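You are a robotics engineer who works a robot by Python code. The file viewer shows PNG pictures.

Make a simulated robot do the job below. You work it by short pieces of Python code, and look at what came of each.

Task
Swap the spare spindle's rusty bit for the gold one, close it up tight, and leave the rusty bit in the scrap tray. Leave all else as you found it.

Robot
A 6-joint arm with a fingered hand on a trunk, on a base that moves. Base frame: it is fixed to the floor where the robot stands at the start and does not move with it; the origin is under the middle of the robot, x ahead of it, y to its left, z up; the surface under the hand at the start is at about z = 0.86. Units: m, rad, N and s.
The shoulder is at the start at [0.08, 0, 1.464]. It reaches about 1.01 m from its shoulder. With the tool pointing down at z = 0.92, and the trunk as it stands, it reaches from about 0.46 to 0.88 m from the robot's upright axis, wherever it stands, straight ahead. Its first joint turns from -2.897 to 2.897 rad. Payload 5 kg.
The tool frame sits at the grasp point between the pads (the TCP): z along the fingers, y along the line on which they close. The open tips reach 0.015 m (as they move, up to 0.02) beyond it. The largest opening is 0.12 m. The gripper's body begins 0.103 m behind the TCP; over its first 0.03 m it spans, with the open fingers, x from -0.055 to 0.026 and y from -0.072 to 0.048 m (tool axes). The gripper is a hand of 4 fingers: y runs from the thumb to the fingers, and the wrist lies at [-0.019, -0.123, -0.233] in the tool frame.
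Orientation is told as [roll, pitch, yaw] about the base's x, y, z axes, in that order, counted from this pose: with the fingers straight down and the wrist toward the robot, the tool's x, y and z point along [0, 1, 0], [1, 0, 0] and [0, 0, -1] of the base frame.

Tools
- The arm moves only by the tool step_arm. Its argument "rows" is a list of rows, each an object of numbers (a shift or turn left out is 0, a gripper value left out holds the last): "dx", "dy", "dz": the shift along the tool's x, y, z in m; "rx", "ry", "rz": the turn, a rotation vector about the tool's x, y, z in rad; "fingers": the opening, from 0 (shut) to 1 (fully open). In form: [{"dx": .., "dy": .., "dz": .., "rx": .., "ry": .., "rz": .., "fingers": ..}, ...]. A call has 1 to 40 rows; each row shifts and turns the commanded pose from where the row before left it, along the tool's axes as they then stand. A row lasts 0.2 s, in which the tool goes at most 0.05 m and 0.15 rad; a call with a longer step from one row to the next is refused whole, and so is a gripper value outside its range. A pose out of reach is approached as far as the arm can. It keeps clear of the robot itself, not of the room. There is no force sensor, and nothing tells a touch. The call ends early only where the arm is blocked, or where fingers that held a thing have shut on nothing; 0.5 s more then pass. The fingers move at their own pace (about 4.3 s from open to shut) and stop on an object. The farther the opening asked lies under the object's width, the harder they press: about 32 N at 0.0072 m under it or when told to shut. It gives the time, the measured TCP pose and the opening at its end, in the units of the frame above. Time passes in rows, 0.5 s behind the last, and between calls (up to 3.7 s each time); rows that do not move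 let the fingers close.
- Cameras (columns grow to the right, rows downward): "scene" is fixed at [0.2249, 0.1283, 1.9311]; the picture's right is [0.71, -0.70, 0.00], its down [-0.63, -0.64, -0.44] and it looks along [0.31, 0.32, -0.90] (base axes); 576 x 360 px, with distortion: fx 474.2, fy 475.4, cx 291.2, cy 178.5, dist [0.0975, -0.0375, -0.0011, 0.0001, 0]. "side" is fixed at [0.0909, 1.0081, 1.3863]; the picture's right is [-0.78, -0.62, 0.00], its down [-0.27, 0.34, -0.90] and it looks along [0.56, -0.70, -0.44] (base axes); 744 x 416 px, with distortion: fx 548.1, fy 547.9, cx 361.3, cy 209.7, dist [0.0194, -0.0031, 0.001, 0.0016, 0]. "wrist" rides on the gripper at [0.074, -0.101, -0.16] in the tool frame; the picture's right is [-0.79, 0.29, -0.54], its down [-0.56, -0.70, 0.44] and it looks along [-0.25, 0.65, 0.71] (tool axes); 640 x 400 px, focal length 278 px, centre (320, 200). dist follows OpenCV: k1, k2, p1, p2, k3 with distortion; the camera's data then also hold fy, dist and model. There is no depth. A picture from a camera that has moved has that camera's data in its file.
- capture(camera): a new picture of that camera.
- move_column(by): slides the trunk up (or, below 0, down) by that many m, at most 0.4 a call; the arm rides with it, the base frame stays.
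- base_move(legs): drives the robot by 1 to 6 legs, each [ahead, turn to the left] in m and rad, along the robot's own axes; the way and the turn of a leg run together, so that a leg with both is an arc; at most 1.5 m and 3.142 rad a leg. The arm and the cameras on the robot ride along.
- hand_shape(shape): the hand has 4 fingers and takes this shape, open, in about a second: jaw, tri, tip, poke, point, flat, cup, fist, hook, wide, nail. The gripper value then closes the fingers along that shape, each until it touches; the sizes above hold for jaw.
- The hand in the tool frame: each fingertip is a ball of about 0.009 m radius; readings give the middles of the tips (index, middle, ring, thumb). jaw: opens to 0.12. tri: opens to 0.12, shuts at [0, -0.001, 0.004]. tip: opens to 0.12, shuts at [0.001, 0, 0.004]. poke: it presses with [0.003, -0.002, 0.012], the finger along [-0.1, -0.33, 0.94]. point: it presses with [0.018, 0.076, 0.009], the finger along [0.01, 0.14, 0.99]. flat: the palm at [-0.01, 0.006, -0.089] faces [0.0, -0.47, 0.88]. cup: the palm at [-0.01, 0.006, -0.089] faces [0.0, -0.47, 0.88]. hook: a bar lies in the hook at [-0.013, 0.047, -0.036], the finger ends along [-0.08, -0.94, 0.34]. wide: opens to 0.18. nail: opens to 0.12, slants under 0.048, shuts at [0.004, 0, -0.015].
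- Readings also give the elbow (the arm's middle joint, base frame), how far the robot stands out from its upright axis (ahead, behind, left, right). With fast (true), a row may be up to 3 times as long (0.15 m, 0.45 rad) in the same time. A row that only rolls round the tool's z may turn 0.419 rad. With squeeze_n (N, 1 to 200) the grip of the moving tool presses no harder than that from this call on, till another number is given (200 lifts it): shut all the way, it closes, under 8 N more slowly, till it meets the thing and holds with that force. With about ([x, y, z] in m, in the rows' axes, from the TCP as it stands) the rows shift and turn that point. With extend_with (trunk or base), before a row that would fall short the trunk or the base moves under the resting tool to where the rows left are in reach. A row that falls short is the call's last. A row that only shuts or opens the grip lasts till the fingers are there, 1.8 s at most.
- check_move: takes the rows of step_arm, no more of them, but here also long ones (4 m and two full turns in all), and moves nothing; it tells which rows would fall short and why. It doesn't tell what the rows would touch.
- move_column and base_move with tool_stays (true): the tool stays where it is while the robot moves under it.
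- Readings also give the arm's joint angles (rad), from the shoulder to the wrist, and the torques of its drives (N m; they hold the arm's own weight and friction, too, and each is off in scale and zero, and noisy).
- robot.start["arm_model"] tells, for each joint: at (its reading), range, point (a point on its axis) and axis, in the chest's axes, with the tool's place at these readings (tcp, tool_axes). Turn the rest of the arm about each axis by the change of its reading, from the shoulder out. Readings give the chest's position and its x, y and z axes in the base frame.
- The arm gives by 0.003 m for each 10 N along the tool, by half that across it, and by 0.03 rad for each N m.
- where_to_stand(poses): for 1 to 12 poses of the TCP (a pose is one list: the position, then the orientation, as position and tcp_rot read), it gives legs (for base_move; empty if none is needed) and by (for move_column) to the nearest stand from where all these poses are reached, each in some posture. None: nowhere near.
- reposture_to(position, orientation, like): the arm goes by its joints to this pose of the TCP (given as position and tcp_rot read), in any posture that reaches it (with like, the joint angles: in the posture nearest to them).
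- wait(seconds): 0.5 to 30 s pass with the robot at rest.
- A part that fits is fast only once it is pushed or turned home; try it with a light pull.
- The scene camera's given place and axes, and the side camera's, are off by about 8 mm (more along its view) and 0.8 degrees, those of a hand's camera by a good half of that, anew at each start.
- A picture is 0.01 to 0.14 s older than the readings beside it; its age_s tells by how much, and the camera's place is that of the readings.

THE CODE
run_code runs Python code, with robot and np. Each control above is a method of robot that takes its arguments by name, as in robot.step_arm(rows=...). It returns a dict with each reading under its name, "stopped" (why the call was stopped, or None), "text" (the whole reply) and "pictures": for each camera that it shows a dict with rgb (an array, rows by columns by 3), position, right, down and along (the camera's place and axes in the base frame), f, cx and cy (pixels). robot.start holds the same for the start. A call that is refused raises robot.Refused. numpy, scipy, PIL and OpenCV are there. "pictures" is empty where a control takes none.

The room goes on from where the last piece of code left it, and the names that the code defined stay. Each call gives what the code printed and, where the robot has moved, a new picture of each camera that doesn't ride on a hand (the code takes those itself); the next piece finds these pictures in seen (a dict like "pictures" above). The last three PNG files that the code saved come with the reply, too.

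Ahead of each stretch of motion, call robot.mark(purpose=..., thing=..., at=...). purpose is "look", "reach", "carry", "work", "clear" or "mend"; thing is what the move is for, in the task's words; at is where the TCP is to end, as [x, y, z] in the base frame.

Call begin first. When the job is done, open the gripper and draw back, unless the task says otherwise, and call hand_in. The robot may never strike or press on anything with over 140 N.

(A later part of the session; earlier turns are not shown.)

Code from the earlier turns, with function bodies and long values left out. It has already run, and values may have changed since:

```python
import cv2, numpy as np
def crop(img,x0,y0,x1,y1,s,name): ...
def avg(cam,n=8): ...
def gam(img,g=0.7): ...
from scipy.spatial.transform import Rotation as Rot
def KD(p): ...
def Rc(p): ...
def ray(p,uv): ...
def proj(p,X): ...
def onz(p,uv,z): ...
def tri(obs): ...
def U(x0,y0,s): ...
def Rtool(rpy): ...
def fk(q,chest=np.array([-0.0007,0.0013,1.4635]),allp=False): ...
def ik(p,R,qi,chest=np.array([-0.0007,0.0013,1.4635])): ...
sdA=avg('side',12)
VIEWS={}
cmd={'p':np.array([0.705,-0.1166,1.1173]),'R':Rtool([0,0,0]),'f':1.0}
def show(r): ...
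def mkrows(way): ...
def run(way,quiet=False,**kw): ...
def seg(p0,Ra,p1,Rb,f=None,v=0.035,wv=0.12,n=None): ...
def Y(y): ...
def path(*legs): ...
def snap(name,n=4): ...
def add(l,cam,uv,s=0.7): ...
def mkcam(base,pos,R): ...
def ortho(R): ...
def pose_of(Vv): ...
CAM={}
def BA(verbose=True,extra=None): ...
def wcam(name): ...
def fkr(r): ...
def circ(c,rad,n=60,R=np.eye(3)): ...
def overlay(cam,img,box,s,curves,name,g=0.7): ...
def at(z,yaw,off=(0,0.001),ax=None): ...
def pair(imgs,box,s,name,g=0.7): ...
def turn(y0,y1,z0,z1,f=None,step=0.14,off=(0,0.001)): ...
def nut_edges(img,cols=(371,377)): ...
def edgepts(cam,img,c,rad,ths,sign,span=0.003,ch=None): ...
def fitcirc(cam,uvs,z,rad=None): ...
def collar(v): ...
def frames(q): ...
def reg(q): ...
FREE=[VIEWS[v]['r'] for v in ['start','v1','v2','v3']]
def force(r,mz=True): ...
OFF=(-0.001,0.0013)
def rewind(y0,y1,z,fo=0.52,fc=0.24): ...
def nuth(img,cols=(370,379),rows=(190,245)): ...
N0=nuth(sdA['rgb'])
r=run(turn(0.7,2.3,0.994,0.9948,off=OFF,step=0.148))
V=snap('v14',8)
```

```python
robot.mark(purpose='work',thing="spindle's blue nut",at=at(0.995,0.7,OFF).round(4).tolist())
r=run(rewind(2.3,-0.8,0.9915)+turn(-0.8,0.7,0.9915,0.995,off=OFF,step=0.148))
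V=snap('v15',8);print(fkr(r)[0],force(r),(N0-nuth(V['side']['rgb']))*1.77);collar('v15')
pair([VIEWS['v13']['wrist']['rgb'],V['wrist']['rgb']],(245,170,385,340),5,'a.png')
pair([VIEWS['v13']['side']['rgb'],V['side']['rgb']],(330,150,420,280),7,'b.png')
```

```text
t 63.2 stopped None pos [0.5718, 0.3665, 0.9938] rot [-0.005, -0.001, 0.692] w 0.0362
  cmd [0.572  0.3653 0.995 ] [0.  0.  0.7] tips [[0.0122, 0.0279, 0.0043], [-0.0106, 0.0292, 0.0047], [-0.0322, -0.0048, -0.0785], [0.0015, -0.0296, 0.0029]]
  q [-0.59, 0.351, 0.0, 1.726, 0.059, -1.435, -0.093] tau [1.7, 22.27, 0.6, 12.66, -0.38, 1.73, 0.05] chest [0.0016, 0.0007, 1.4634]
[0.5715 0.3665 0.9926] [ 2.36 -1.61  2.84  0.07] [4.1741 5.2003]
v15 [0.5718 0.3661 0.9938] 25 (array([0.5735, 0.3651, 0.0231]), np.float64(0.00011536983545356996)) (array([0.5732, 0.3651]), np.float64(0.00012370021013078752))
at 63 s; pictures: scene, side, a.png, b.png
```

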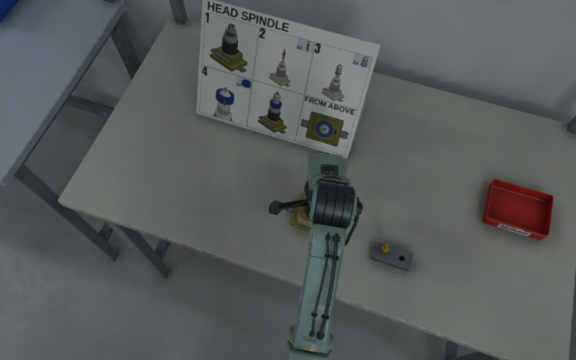

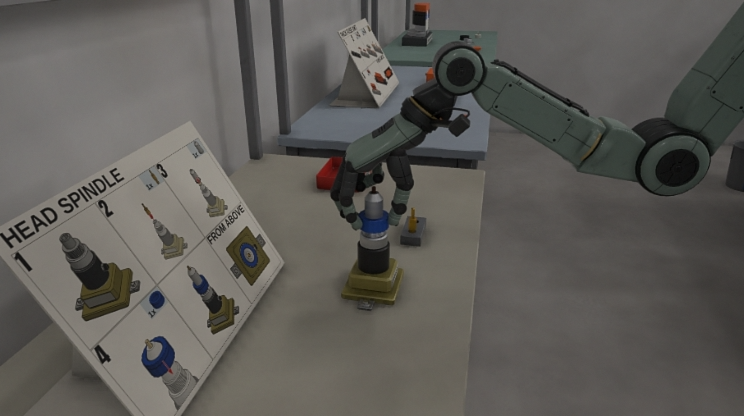

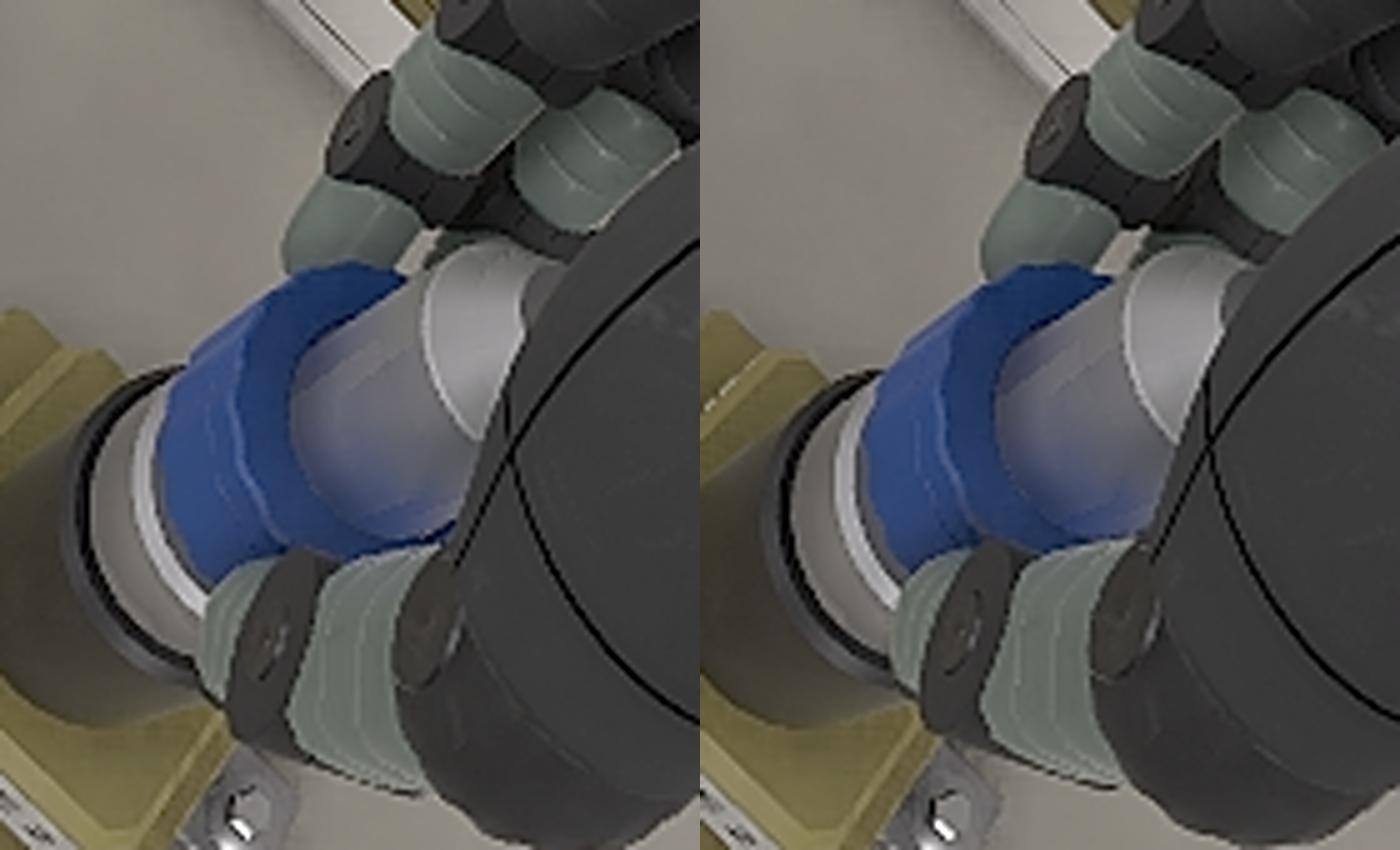

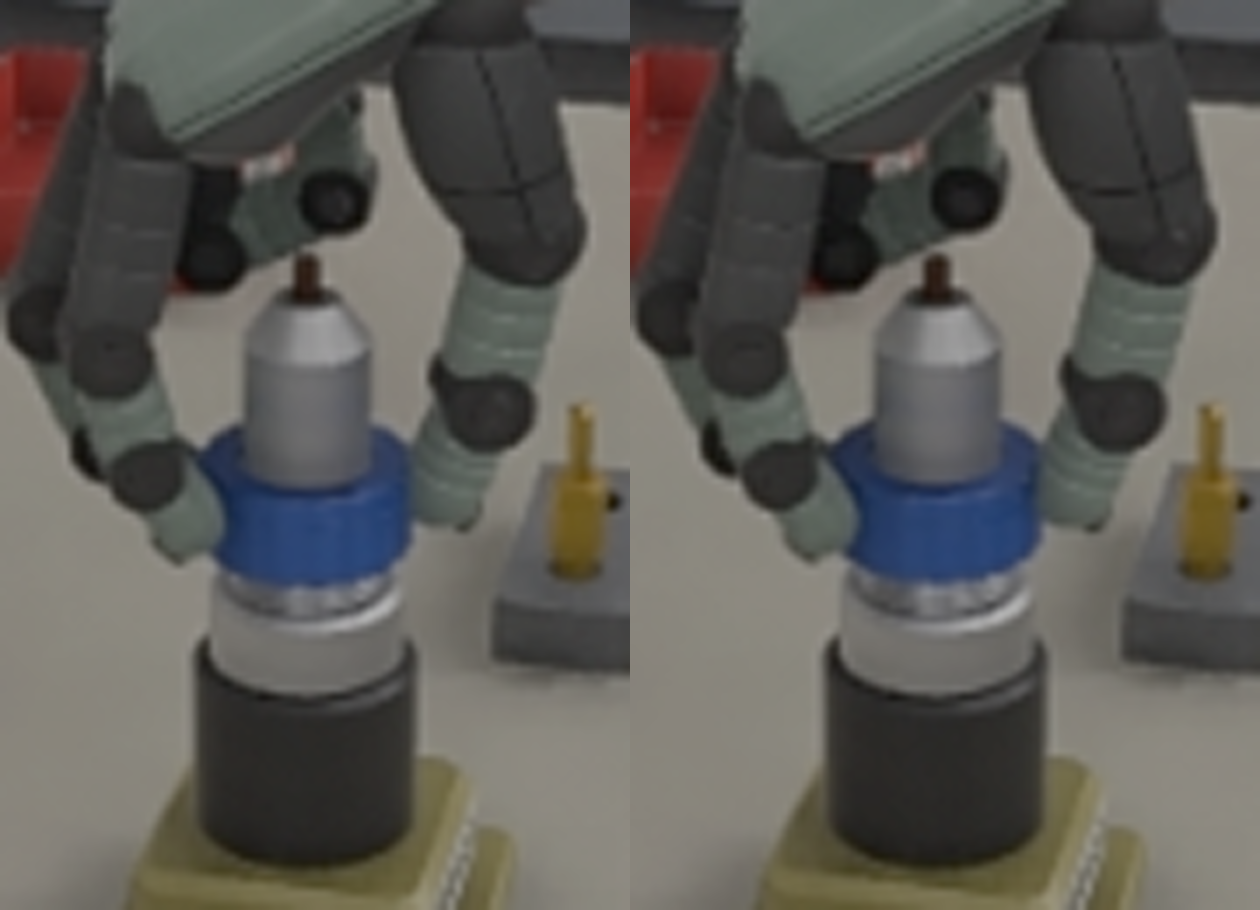

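```python
robot.mark(purpose='work',thing="spindle's blue nut",at=at(0.996,2.3,OFF).round(4).tolist())
r=run(turn(0.7,2.3,0.995,0.996,off=OFF,step=0.148))
V=snap('v16',8);print(fkr(r)[0],force(r));collar('v16')
pair([VIEWS['v14']['wrist']['rgb'],V['wrist']['rgb']],(245,170,385,340),5,'a.png')
pair([VIEWS['v14']['side']['rgb'],V['side']['rgb']],(330,150,420,280),6,'b.png')
```

```text
t 65.8 stopped None pos [0.5729, 0.3624, 0.9924] rot [0.0, -0.006, 2.295] w 0.0357
  cmd [0.5737 0.3638 0.996 ] [0.  0.  2.3] tips [[0.0122, 0.0279, 0.0043], [-0.011, 0.0295, 0.0045], [-0.0322, -0.0048, -0.0785], [0.0015, -0.0296, 0.0029]]
  q [-0.447, 0.777, 0.0, 0.981, 0.661, -1.885, -1.677] tau [-0.17, 32.13, 0.53, 12.24, 1.73, 0.78, -0.01] chest [0.0012, -0.001, 1.4642]
[0.5734 0.3634 0.9936] [4.65 3.3  5.01 0.01]
v16 [0.5733 0.3632 0.994 ] 25 (array([0.5742, 0.3651, 0.0235]), np.float64(0.00010893624628072612)) (array([0.5742, 0.3643]), np.float64(0.00013971283241989797))
at 66 s; pictures: scene, side, a.png, b.png
```

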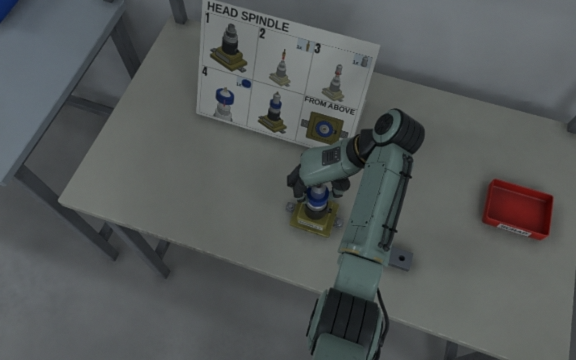

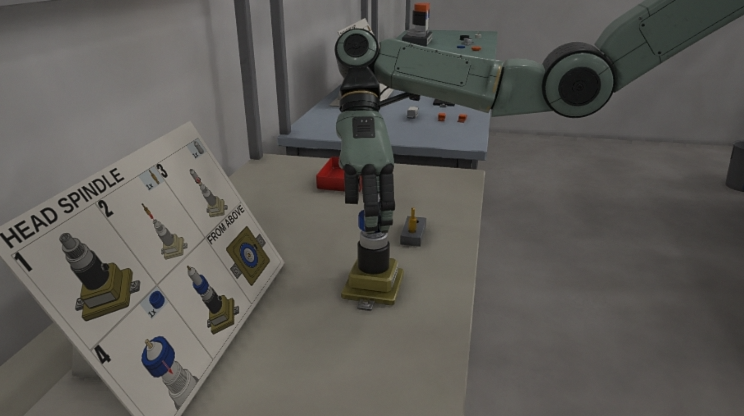

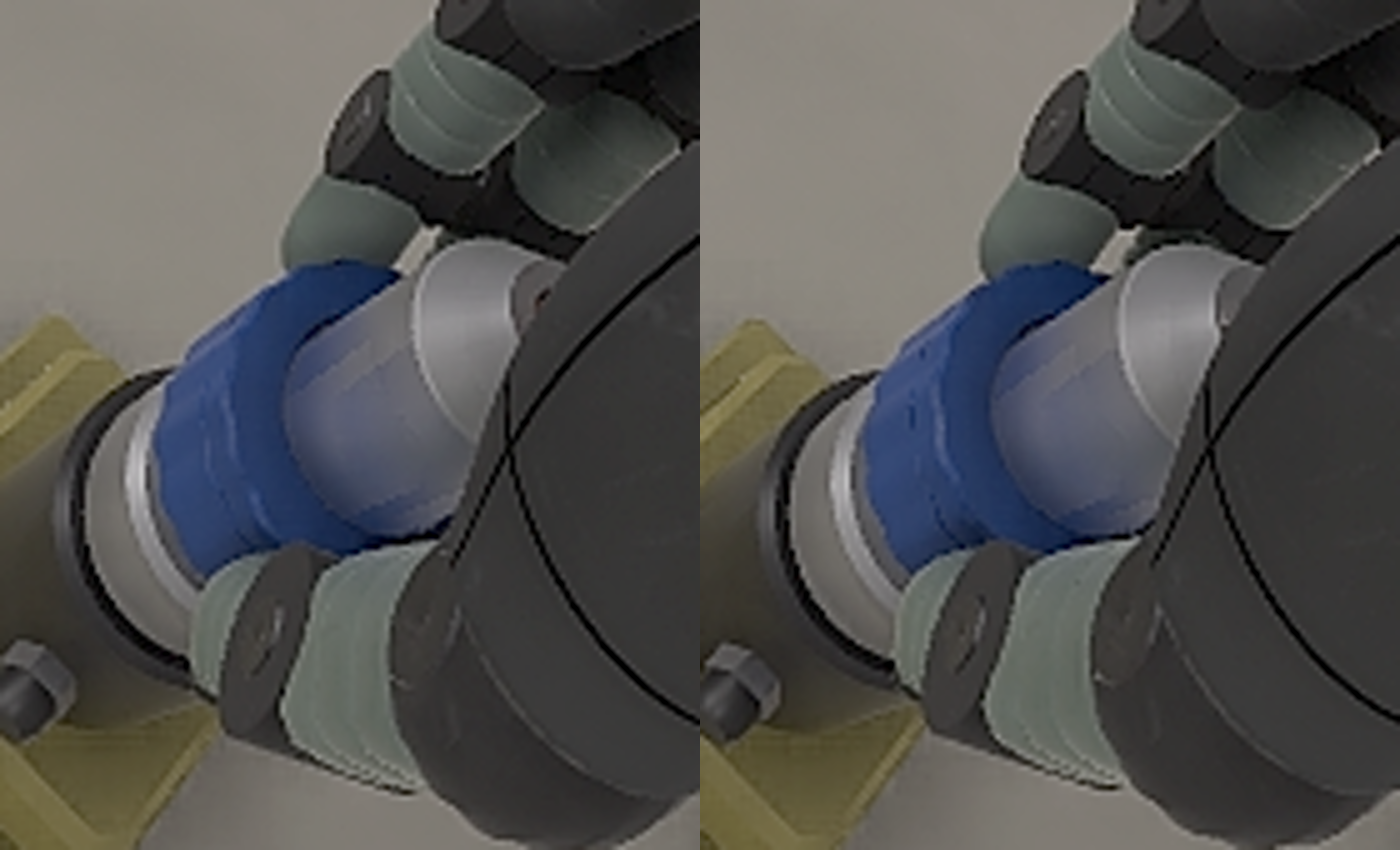

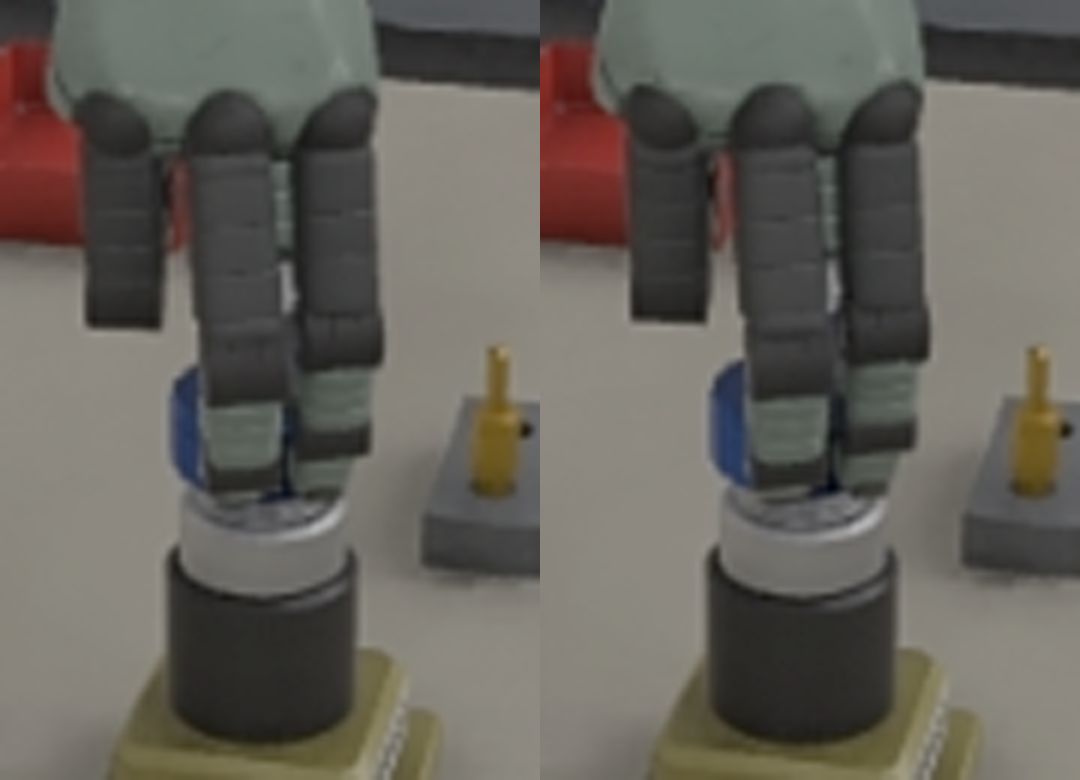

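```python
robot.mark(purpose='work',thing="spindle's blue nut",at=at(0.9925,-0.8,OFF).round(4).tolist())
r=run(rewind(2.3,-0.8,0.9925,fc=None))
V=snap('v17',8);print(fkr(r)[0],force(r));collar('v17')
def err(Vv):
    p,R=fkr(Vv['r']);return (p-Vv['cmd']['p'])*1000,(np.array(Vv['r']['position'])-Vv['cmd']['p'])*1000,Rot.from_matrix(R@Vv['cmd']['R'].T).as_rotvec()*1000,Rot.from_matrix(Rtool(Vv['r']['tcp_rot'])@Vv['cmd']['R'].T).as_rotvec()*1000
for v in VIEWS: print(v,*[e.round(1) for e in err(VIEWS[v])])
```

```text
t 70.2 stopped None pos [0.5745, 0.3666, 0.9928] rot [0.0, -0.002, -0.808] w 0.0628
  cmd [0.5734 0.367  0.9925] [ 0.   0.  -0.8] tips [[0.011, 0.0405, 0.0041], [-0.0107, 0.0399, 0.0049], [-0.0327, -0.0081, -0.0659], [0.0001, -0.0407, 0.0026]]
  q [-0.843, 0.597, 0.0, 1.314, -0.686, -1.887, 1.422] tau [0.2, 23.1, 0.38, 9.8, -1.5, -0.05, 0.19] chest [0.0008, 0.0008, 1.4652]
[0.5747 0.368  0.9932] [ 0.04 -0.49 -0.79 -0.04]
v17 [0.5742 0.3672 0.9928] 25 (array([0.5735, 0.3652, 0.0231]), np.float64(9.127479581945945e-05)) (array([0.5735, 0.3655]), np.float64(9.783754545261507e-05))
start [ 0.1 -0.4  0.6] [0.2 0.1 0.2] [-0.7 -1.3 -0.9] [0. 1. 0.]
v1 [ 0.8 -0.9  0.2] [ 1.1 -0.8  1.5] [ 0.1 -3.1  2.2] [ 0.8 -2.7  1. ]
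v2 [-0.7 -0.4 -0.3] [0.6 0.3 0.6] [-2.7  3.4  1.6] [-4.5  4.1  2. ]
v3 [-1.3  0.1 -0.7] [-1.   0.5 -0.3] [0.1 1.6 6.5] [0.  1.4 4. ]
v4 [-0.1 -0.4 -0.2] [-0.5 -1.1 -1.4] [1.  0.8 2.9] [-1.4  2.8  4. ]
v5 [-1.2 -0.6 -1.4] [-2.   0.1 -1.2] [-0.8 -4.2  1.8] [-0.2 -2.8  2. ]
v6 [ 0.1 -1.7 -2.4] [ 1.3 -1.  -1.8] [ 2.4 -2.5  3.2] [ 2.6 -4.4  4. ]
v7 [-0.1 -0.1  0. ] [0.7 0.4 0.1] [ 2.3 -2.6 -1.3] [-0.  -1.4 -1. ]
v8 [-0.6 -0.1 -1.9] [ 0.5  0.6 -2.5] [1.4 2.1 2.3] [1.5 1.3 3. ]
v9 [ 0.4 -0.3 -1.2] [-0.6 -0.  -1.2] [-5.6 -2.6  1.2] [-6.3  1.2  2. ]
v10 [-0.8  0.6 -2.2] [ 0.8  1.1 -2.5] [-1.2 -1.3  3.2] [-0.7  0.7  1. ]
v11 [-0.6 -0.  -3.2] [ 1.3  2.1 -2.3] [-0.2  1.6 -3.9] [-1.3  1.5 -4. ]
v12 [-0.5  0.1 -2.6] [ 0.5  1.2 -2.2] [ 1.6 -1.8 -1.4] [ 0.6 -2.2 -1. ]
v13 [-0.1  1.1 -2. ] [ 0.9  2.  -3.6] [-4.7 -2.3 -7.5] [-6.  -3.7 -9. ]
v14 [-1.2  0.2 -3.2] [-0.9  0.5 -2. ] [-0.9  5.4 -3.9] [-1.3  1.5 -4. ]
v15 [-0.4  1.2 -2.4] [-0.2  1.2 -1.2] [-4.  -1.8 -6.9] [-3.2 -4.  -8. ]
v16 [-0.4 -0.4 -2.4] [-0.8 -1.4 -3.6] [ 5.4  2.5 -6.3] [ 4.5  4.  -5. ]
v17 [1.3 1.  0.7] [ 1.1 -0.4  0.3] [-1.3 -2.5 -7.9] [-1.4 -1.4 -8. ]
at 70 s; pictures: scene, side
```

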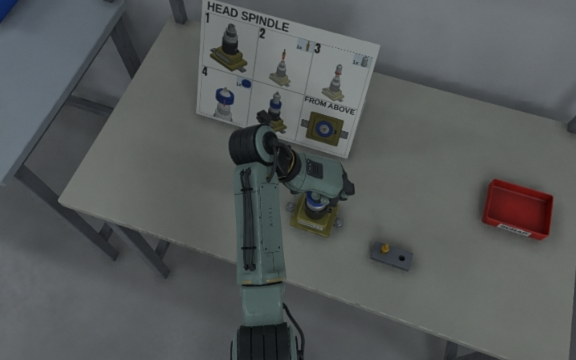

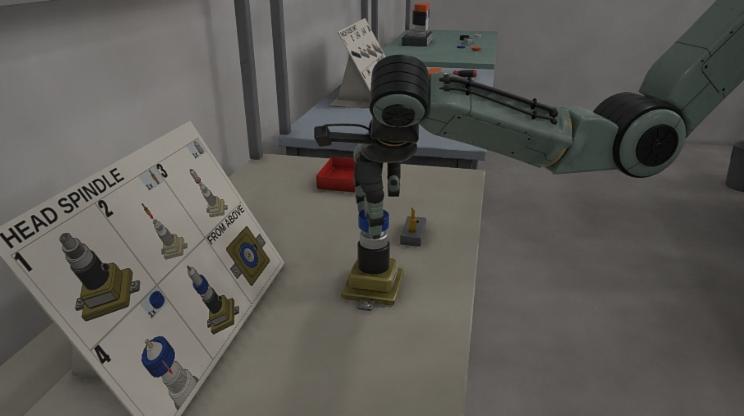

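```python
FREE.append(V['r'])
cmd['p']=cmd['p']+np.array([0.0011,0.0007,0.0004]);cmd['R']=Rot.from_rotvec([-0.001,-0.0015,-0.008]).as_matrix()@cmd['R']
robot.mark(purpose='work',thing="spindle's blue nut",at=at(0.996,0.7,OFF).round(4).tolist())
pp=at(0.9925,-0.8,OFF)
r=run([(pp,Y(-0.8),0.45),(pp,Y(-0.8),0.24)]+turn(-0.8,0.7,0.9925,0.996,off=OFF,step=0.148))
V=snap('v18',8);print(err(V),force(r),(N0-nuth(V['side']['rgb']))*1.77);collar('v18')
pair([VIEWS['v15']['wrist']['rgb'],V['wrist']['rgb']],(245,170,385,340),5,'a.png')
pair([VIEWS['v15']['side']['rgb'],V['side']['rgb']],(330,150,420,280),7,'b.png')
```

```text
t 74.0 stopped None pos [0.5728, 0.367, 0.9963] rot [0.005, -0.001, 0.705] w 0.0392
  cmd [0.572  0.3653 0.996 ] [0.  0.  0.7] tips [[0.0109, 0.0292, 0.0041], [-0.0115, 0.0307, 0.0038], [-0.0336, -0.0046, -0.0768], [-0.0005, -0.0291, 0.0033]]
  q [-0.581, 0.353, 0.0, 1.731, 0.077, -1.443, -0.106] tau [0.82, 20.24, 0.56, 10.48, -0.2, 1.09, 0.16] chest [0.0002, -0.0002, 1.4645]
(array([-0.1435, -0.2533, -0.5825]), array([0.8385, 1.6726, 0.3   ]), array([2.3457, 2.5178, 3.7409]), array([4.4623, 2.4674, 5.0025])) [ 1.27 -0.69 -0.95 -0.05] [10.5323 11.294 ]
v18 [0.5722 0.3658 0.9959] 25 (array([0.5733, 0.366 , 0.0235]), np.float64(0.00010468262140773079)) (array([0.5726, 0.366 ]), np.float64(0.0001339815201554301))
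at 74 s; pictures: scene, side, a.png, b.png
```

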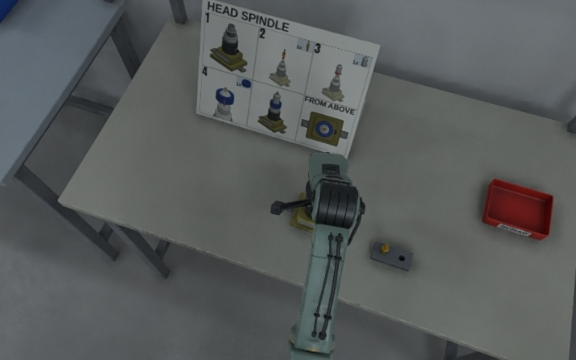

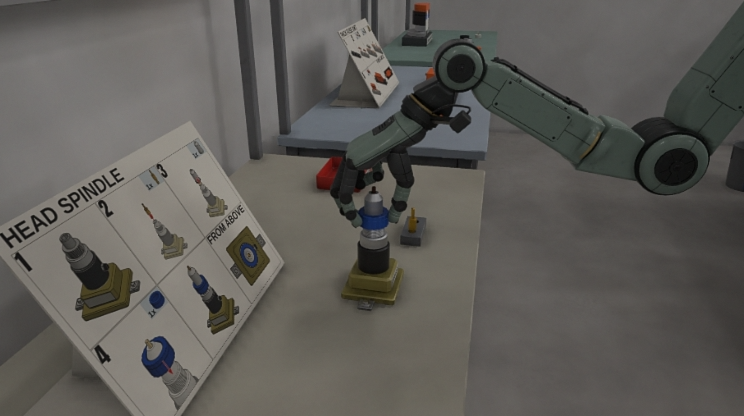

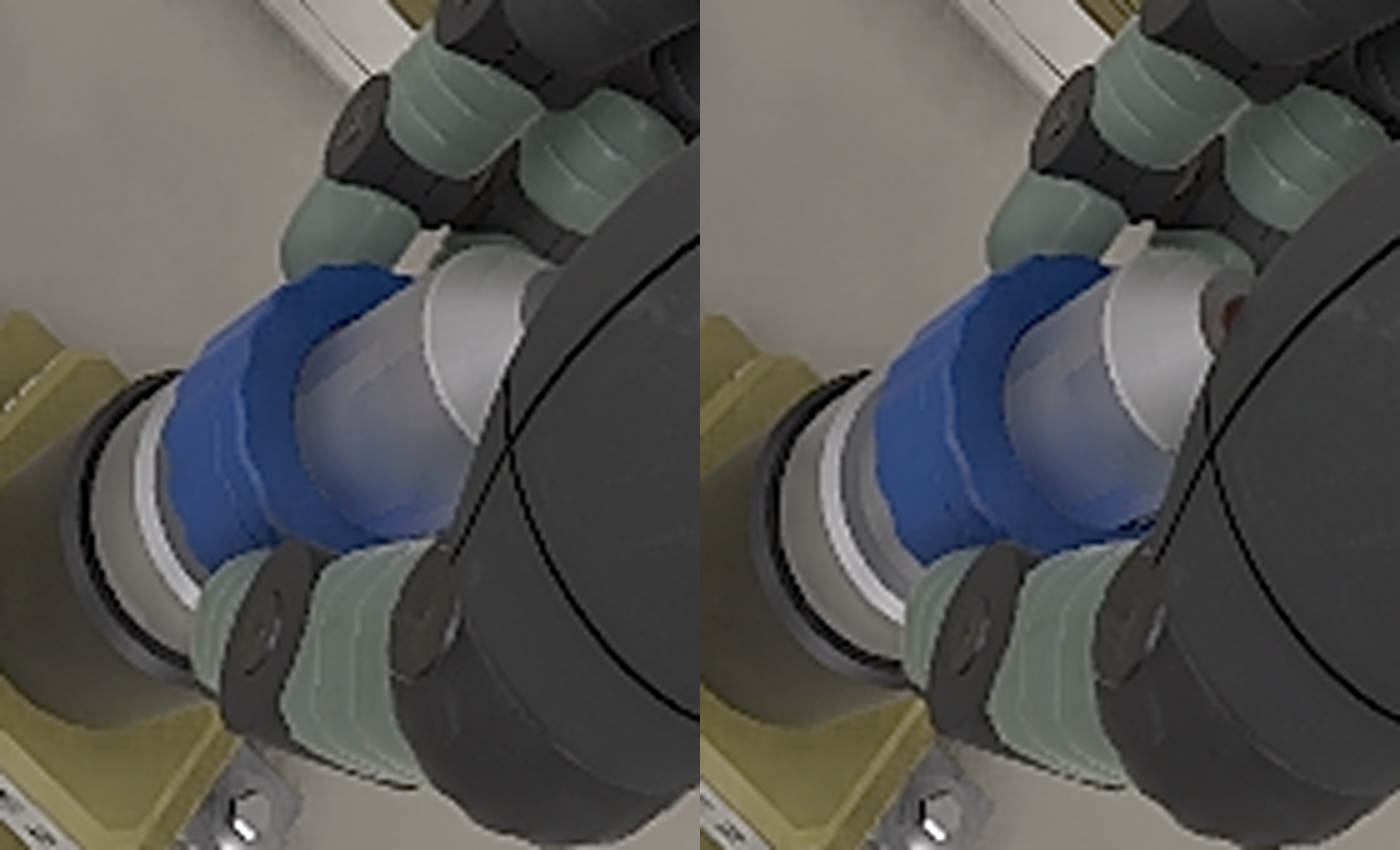

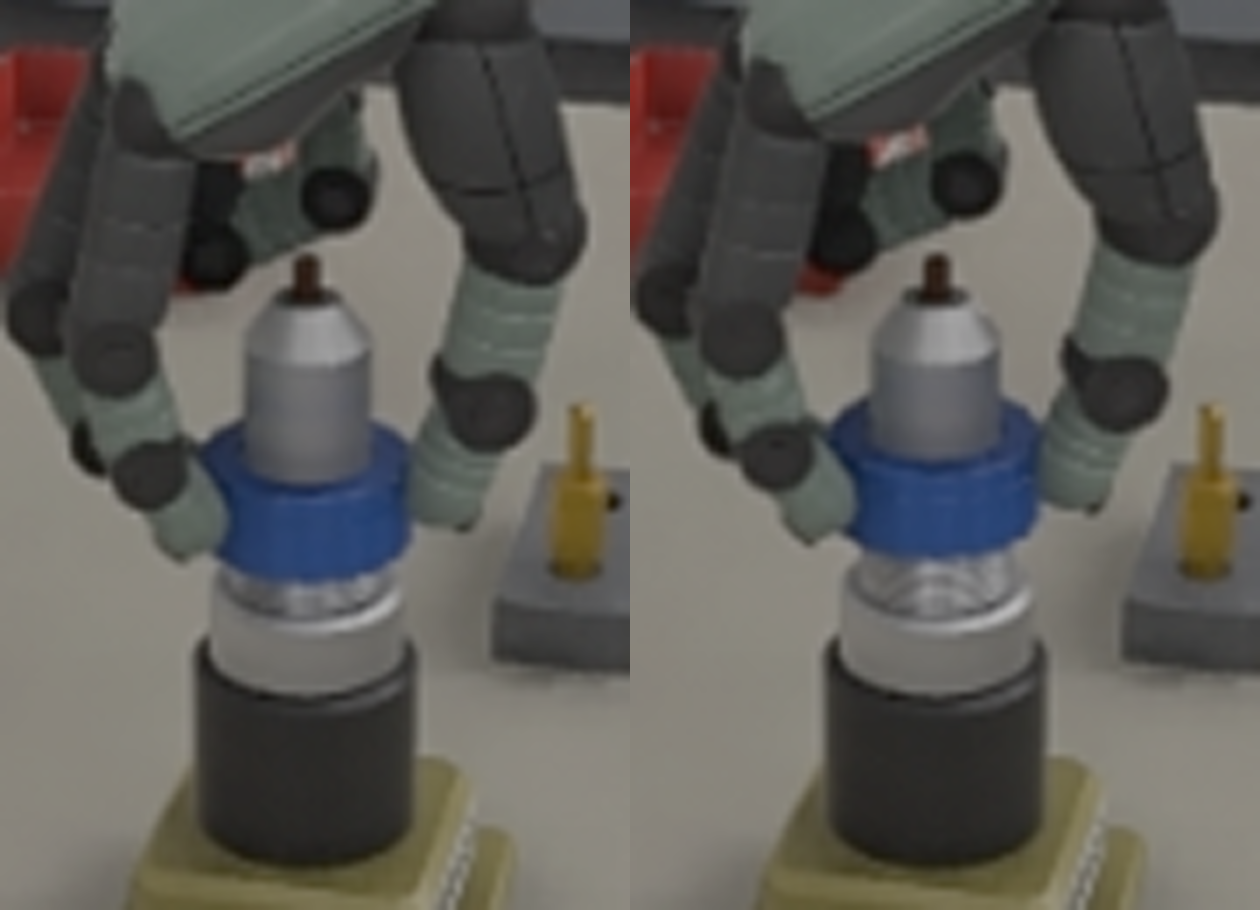

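```python
robot.mark(purpose='carry',thing="spindle's blue nut",at=at(1.072,0.7,OFF).round(4).tolist())
r=run(path(dict(p=at(1.022,0.7,OFF),v=0.0066)))
V=snap('v19',4);print(err(V),force(r));collar('v19')
pair([VIEWS['v18']['wrist']['rgb'],V['wrist']['rgb']],(225,170,375,340),5,'a.png')
pair([VIEWS['v18']['side']['rgb'],V['side']['rgb']],(330,150,420,280),7,'b.png')
```

```text
t 75.0 stopped None pos [0.5715, 0.3663, 1.021] rot [0.005, -0.001, 0.7] w 0.0392
  cmd [0.572  0.3653 1.022 ] [0.  0.  0.7] tips [[0.0109, 0.0292, 0.0041], [-0.0115, 0.0307, 0.0038], [-0.0336, -0.0046, -0.0768], [-0.0005, -0.0291, 0.0033]]
  q [-0.583, 0.379, 0.0, 1.772, 0.073, -1.508, -0.094] tau [-0.08, 20.18, 0.45, 10.55, 0.1, 1.06, 0.18] chest [0.0, -0.0, 1.4645]
(array([-0.1521,  0.4733, -0.8588]), array([-0.4615,  0.9726, -1.    ]), array([ 4.0767,  2.101 , -1.7525]), array([4.4684, 2.4562, 0.0025])) [ 0.09  0.02 -0.47 -0.01]
v19 [0.5718 0.3658 1.0214] 25 (array([0.5728, 0.3653, 0.0234]), np.float64(0.00010060684777649307)) (array([0.5721, 0.3654]), np.float64(0.0001265870287942295))
at 75 s; pictures: scene, side, a.png, b.png
```

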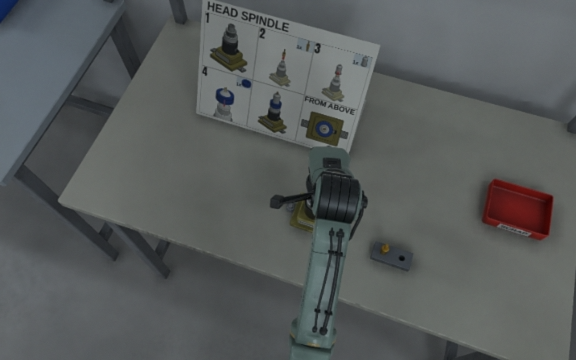

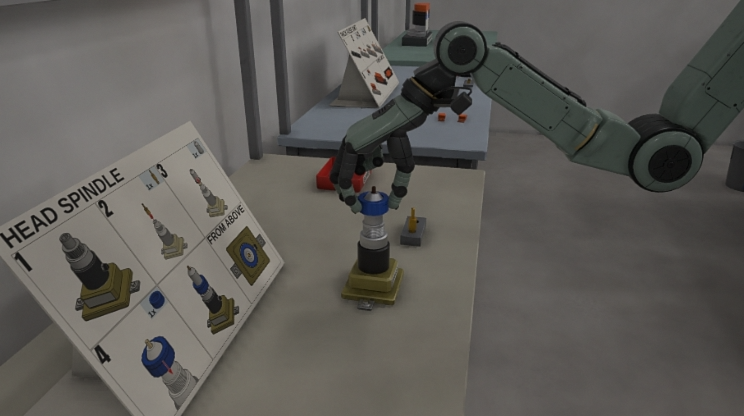

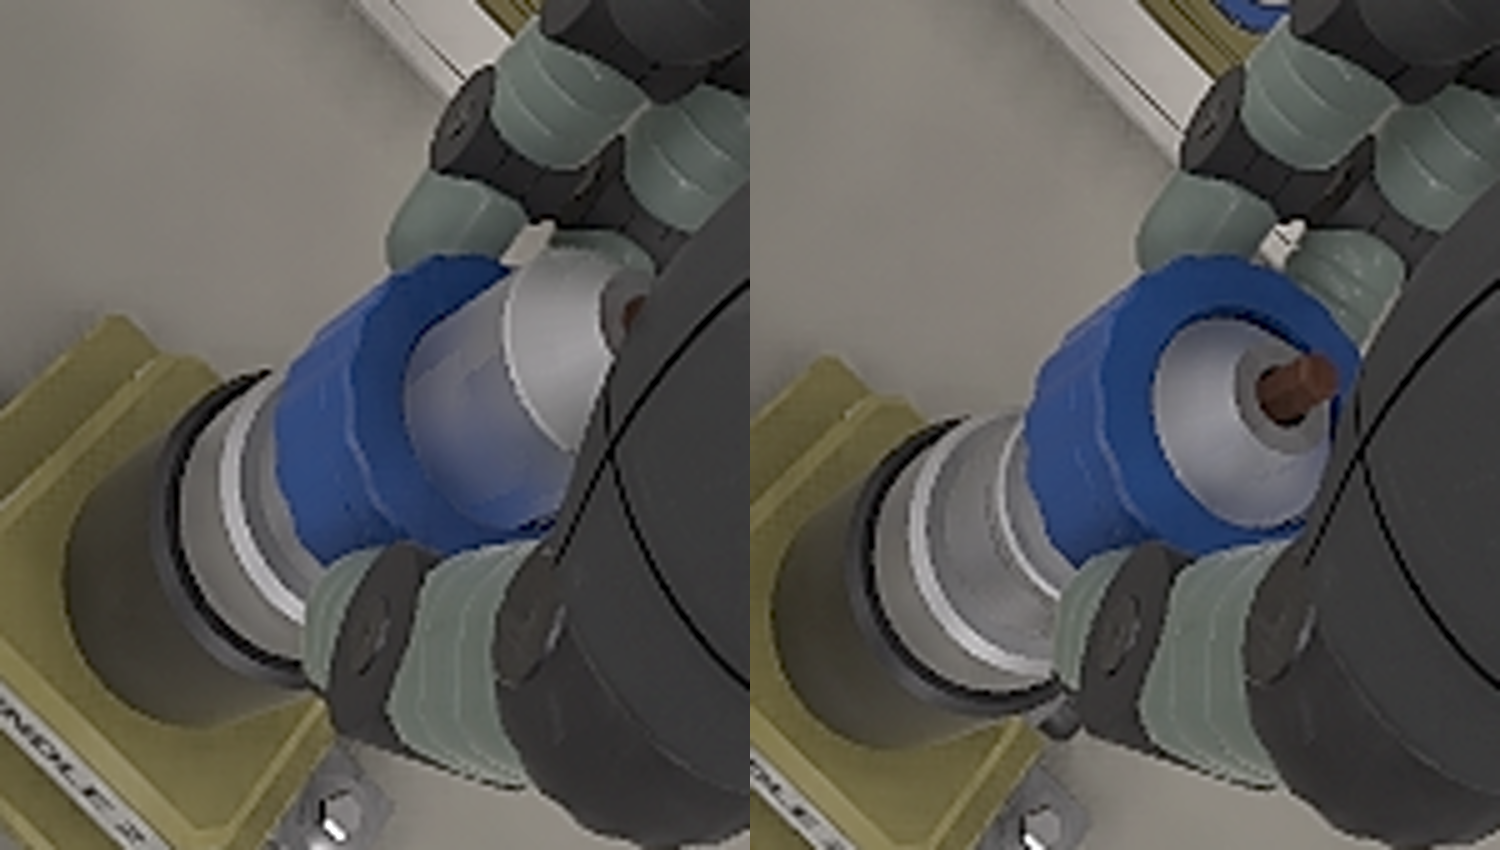

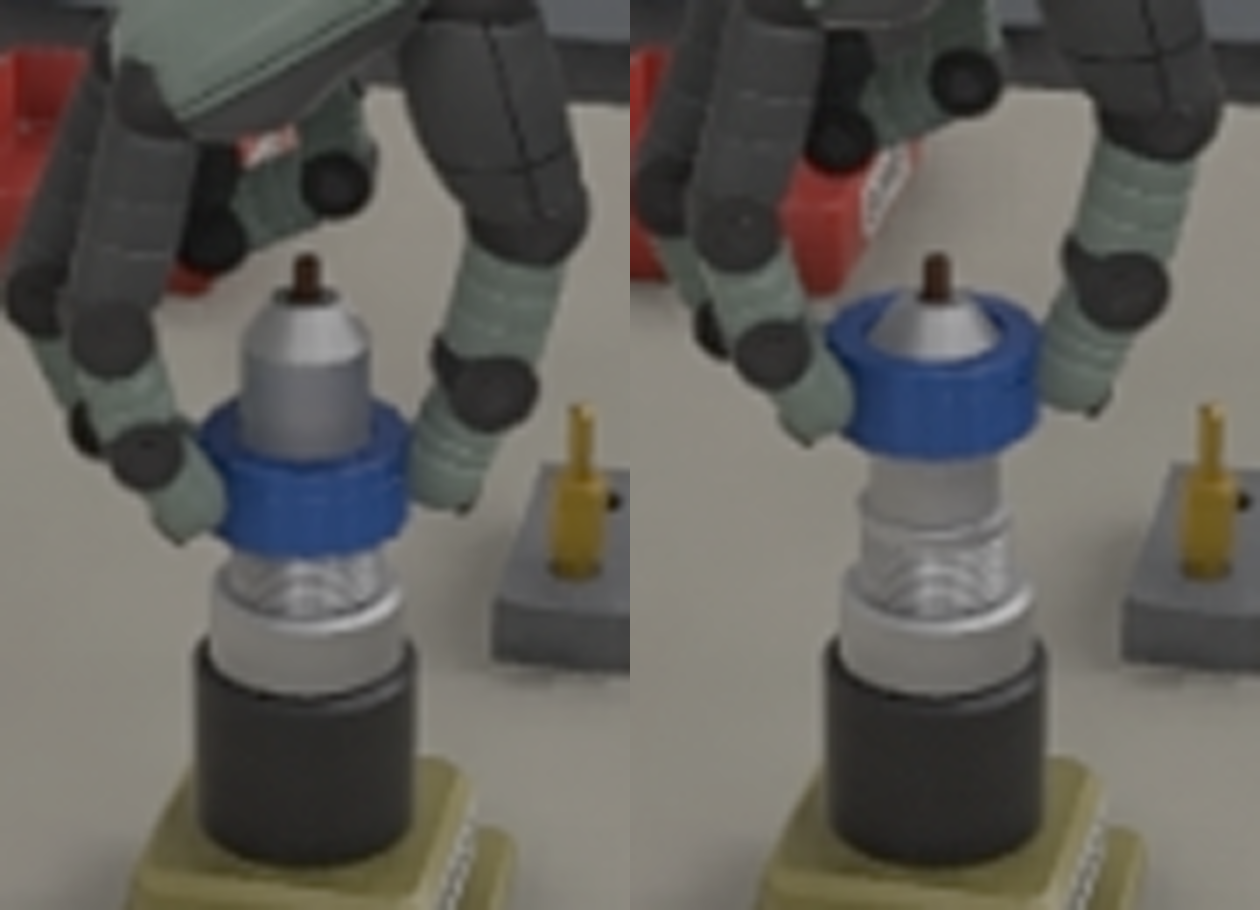

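```python
FREE.append(V['r'])
NP=np.array([0.4505,0.5505]);SP=np.array([0.4855,0.4785])
def spline(pts_,yaws,steps,f=None):
    # rounded polyline: quadratic corners, pts_[0] is the current pose
    pts_=[np.array(p,float) for p in pts_];dense=[pts_[0]]
    for i in range(1,len(pts_)-1):
        a_,b_,c_=pts_[i-1],pts_[i],pts_[i+1];ra,rb=steps['r'][i-1]
        s_=b_+(a_-b_)/np.linalg.norm(a_-b_)*ra;e_=b_+(c_-b_)/np.linalg.norm(c_-b_)*rb
        dense+=[(1-u)**2*s_+2*u*(1-u)*b_+u*u*e_ for u in np.linspace(0,1,20)]
    dense.append(pts_[-1]);dense=np.array(dense);s=np.r_[0,np.cumsum(np.linalg.norm(np.diff(dense,axis=0),axis=1))];Lg=s[-1]
    v0,vm,v1=steps['v'];ss=[0]
    while ss[-1]<Lg: ss.append(ss[-1]+min(vm,v0+0.3*ss[-1],v1+0.3*max(Lg-ss[-1]-v1,0)))
    ss=np.array(ss[1:])*Lg/ss[-1];way=[]
    sa,sb=steps.get('ys',(0,0))
    for x in ss:
        u=np.clip((x-sa)/(Lg-sb-sa),0,1)
        way.append((np.array([np.interp(x,s,dense[:,k]) for k in range(3)]),Y(yaws[0]+(yaws[1]-yaws[0])*u),f))
    return way
end=at(0.8765,0.7,OFF,NP)
robot.mark(purpose='carry',thing="spindle's blue nut",at=end.round(4).tolist())
way=spline([cmd['p'],at(1.09,0.7,OFF),at(1.06,0.7,OFF,NP),end],(0.7,0.7),dict(r=[(0.02,0.04),(0.10,0.11)],v=(0.006,0.035,0.004)))
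print(len(way));print(np.array([x[0] for x in way]))
r=run(way)
V=snap('v20',4);print(err(V),force(r))
crop(gam(V['wrist']['rgb']),225,170,385,340,6,'a.png')
uv=proj(CAM['side'],end)[0].astype(int);print(uv)
crop(gam(V['side']['rgb']),uv[0]-60,uv[1]-60,uv[0]+60,min(416,uv[1]+40),9,'b.png')
```

```text
21
[[0.572  0.3653 1.028 ]
 [0.572  0.3653 1.0357]
 [0.572  0.3653 1.0458]
 [0.572  0.3653 1.0589]
 [0.5714 0.3662 1.0758]
 [0.5611 0.3816 1.0856]
 [0.5453 0.4055 1.0835]
 [0.5262 0.4342 1.0788]
 [0.5071 0.4629 1.0742]
 [0.4883 0.4911 1.067 ]
 [0.4713 0.5167 1.0511]
 [0.4585 0.5359 1.0253]
 [0.4515 0.5465 0.9931]
 [0.449  0.5503 0.9587]
 [0.4489 0.5504 0.9321]
 [0.4489 0.5504 0.9135]
 [0.4489 0.5504 0.9004]
 [0.4489 0.5504 0.8913]
 [0.4489 0.5504 0.8849]
 [0.4489 0.5504 0.8805]
 [0.4489 0.5504 0.8765]]
t 79.5 stopped None pos [0.4494, 0.5516, 0.876] rot [0.005, 0.001, 0.7] w 0.0399
  cmd [0.4489 0.5504 0.8765] [0.  0.  0.7] tips [[0.0106, 0.0284, 0.0046], [-0.0115, 0.0307, 0.005], [-0.0332, -0.0056, -0.0781], [0.0015, -0.0297, 0.0029]]
  q [-1.007, 0.408, 0.0, 1.285, -0.204, -1.079, 0.349] tau [-0.38, 20.28, 0.47, 11.62, -0.47, 0.87, 0.21] chest [0.0, 0.0001, 1.4645]
(array([-0.159 ,  0.0129, -0.9914]), array([ 0.5385,  1.1726, -0.5   ]), array([ 3.1004,  3.7608, -0.9267]), array([ 3.18  ,  3.9859, -0.0025])) [-0.7  -0.5  -0.84 -0.04]
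[364 367]
at 79 s; pictures: scene, side, a.png, b.png
```

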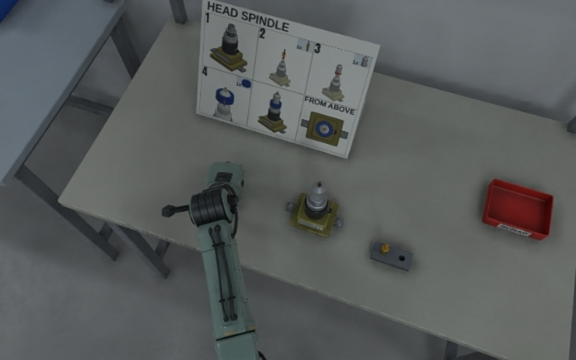

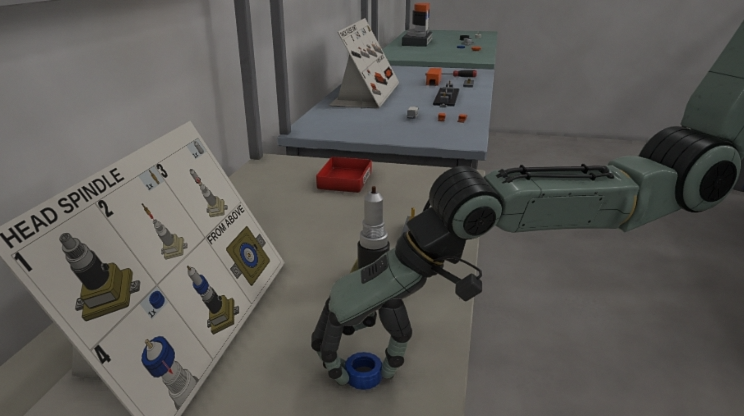

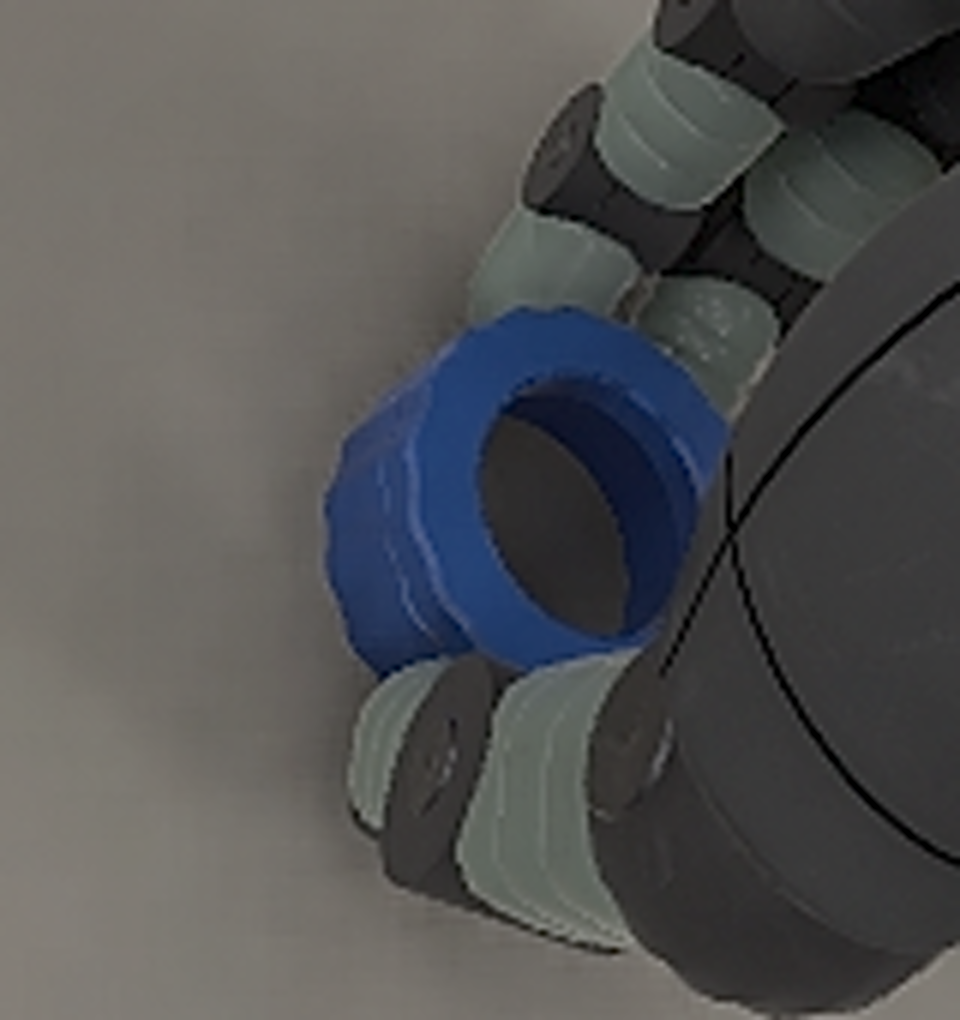

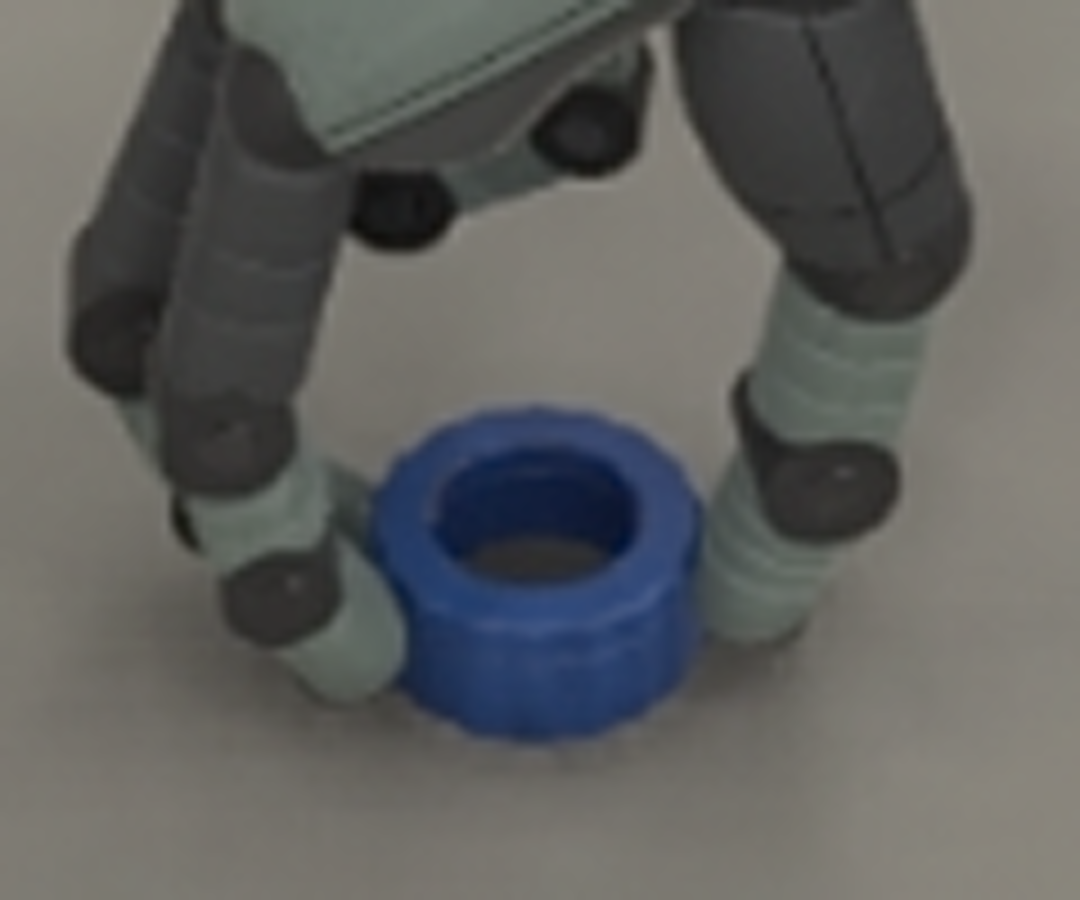

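```python
FREE.append(V['r'])
r=run(path(dict(p=cmd['p']-[0,0,0.0022],n=1)))
V=snap('v21',2);print(err(V),force(r))
```

```text
t 80.1 stopped None pos [0.4494, 0.5518, 0.8755] rot [0.003, -0.003, 0.7] w 0.04
  cmd [0.4489 0.5504 0.8743] [0.  0.  0.7] tips [[0.0106, 0.0284, 0.0046], [-0.0116, 0.0312, 0.005], [-0.0332, -0.0056, -0.0781], [0.0015, -0.0297, 0.0029]]
  q [-1.009, 0.408, 0.0, 1.281, -0.208, -1.072, 0.353] tau [-0.14, 18.51, 0.44, 10.11, -0.38, 0.72, 0.19] chest [0.0002, -0.0001, 1.4645]
(array([-0.2356,  1.0502,  0.3143]), array([0.5385, 1.3726, 1.2   ]), array([ 5.1406,  0.2979, -1.1681]), array([ 4.2272, -0.3619,  0.0045])) [ 0.32  0.65 -4.52 -0.04]
at 80 s; pictures: scene, side
```

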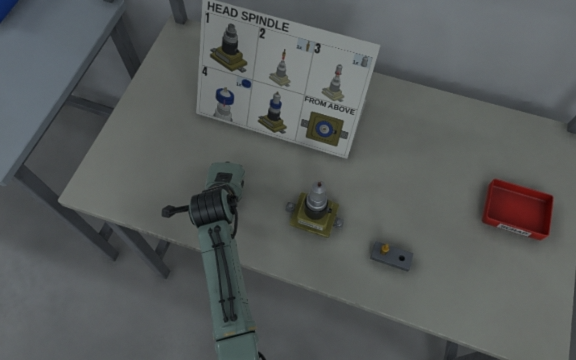

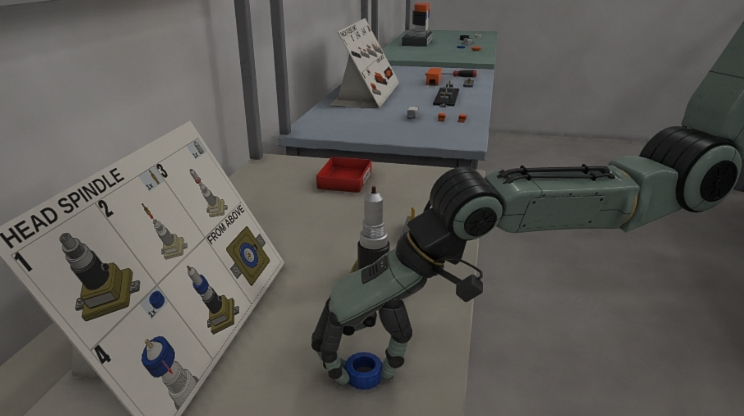

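```python
robot.mark(purpose='clear',thing="spindle's blue nut",at=at(0.91,0.7,OFF,NP).round(4).tolist())
cmd['p']=cmd['p']+np.array([0,0.0006,-0.0005]);cmd['R']=Rot.from_rotvec([0.003,0.0025,0]).as_matrix()@cmd['R']
r=run([(cmd['p'],cmd['R'],0.5)],quiet=True)
V=snap('v22',4)
OS=(-0.0005,0.0016)
end=at(1.0165,0.7,OS)
robot.mark(purpose='reach',thing="spindle's silver sleeve",at=end.round(4).tolist())
way=spline([cmd['p'],at(1.06,0.7,OFF,NP),at(1.088,0.7,OS),end],(0.7,0.7),dict(r=[(0.14,0.10),(0.04,0.025)],v=(0.01,0.04,0.007)))
way=[(p,R,0.42 if p[2]>0.96 else None) for p,R,f in way]
r=run(way)
V=snap('v23',4);print(err(V),force(r));collar('v23')
crop(gam(V['wrist']['rgb']),225,170,385,340,6,'a.png')
crop(gam(V['side']['rgb']),330,150,420,280,8,'b.png')
```

```text
t 85.7 stopped None pos [0.5725, 0.3642, 1.0167] rot [-0.003, -0.002, 0.7] w 0.0518
  cmd [0.5721 0.3648 1.0165] [0.  0.  0.7] tips [[0.0116, 0.0346, 0.003], [-0.0109, 0.0345, 0.0038], [-0.0329, -0.0087, -0.0658], [-0.0003, -0.0359, 0.0036]]
  q [-0.583, 0.37, 0.0, 1.77, 0.066, -1.494, -0.099] tau [0.29, 19.1, 0.64, 11.2, 0.12, 1.08, 0.19] chest [0.001, -0.0001, 1.4639]
(array([ 0.1859, -1.0853, -0.2735]), array([ 0.4459, -0.5517,  0.2   ]), array([-1.0576, -5.2635, -2.3786]), array([-1.0061, -3.4623, -0.003 ])) [-0.33 -0.54  0.33 -0.03]
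v23 [0.5723 0.3642 1.0165] 25 (array([0.5741, 0.3659, 0.0233]), np.float64(0.0001119843241549417)) (array([0.5735, 0.3659]), np.float64(0.00012801725110449575))
at 86 s; pictures: scene, side, a.png, b.png
```

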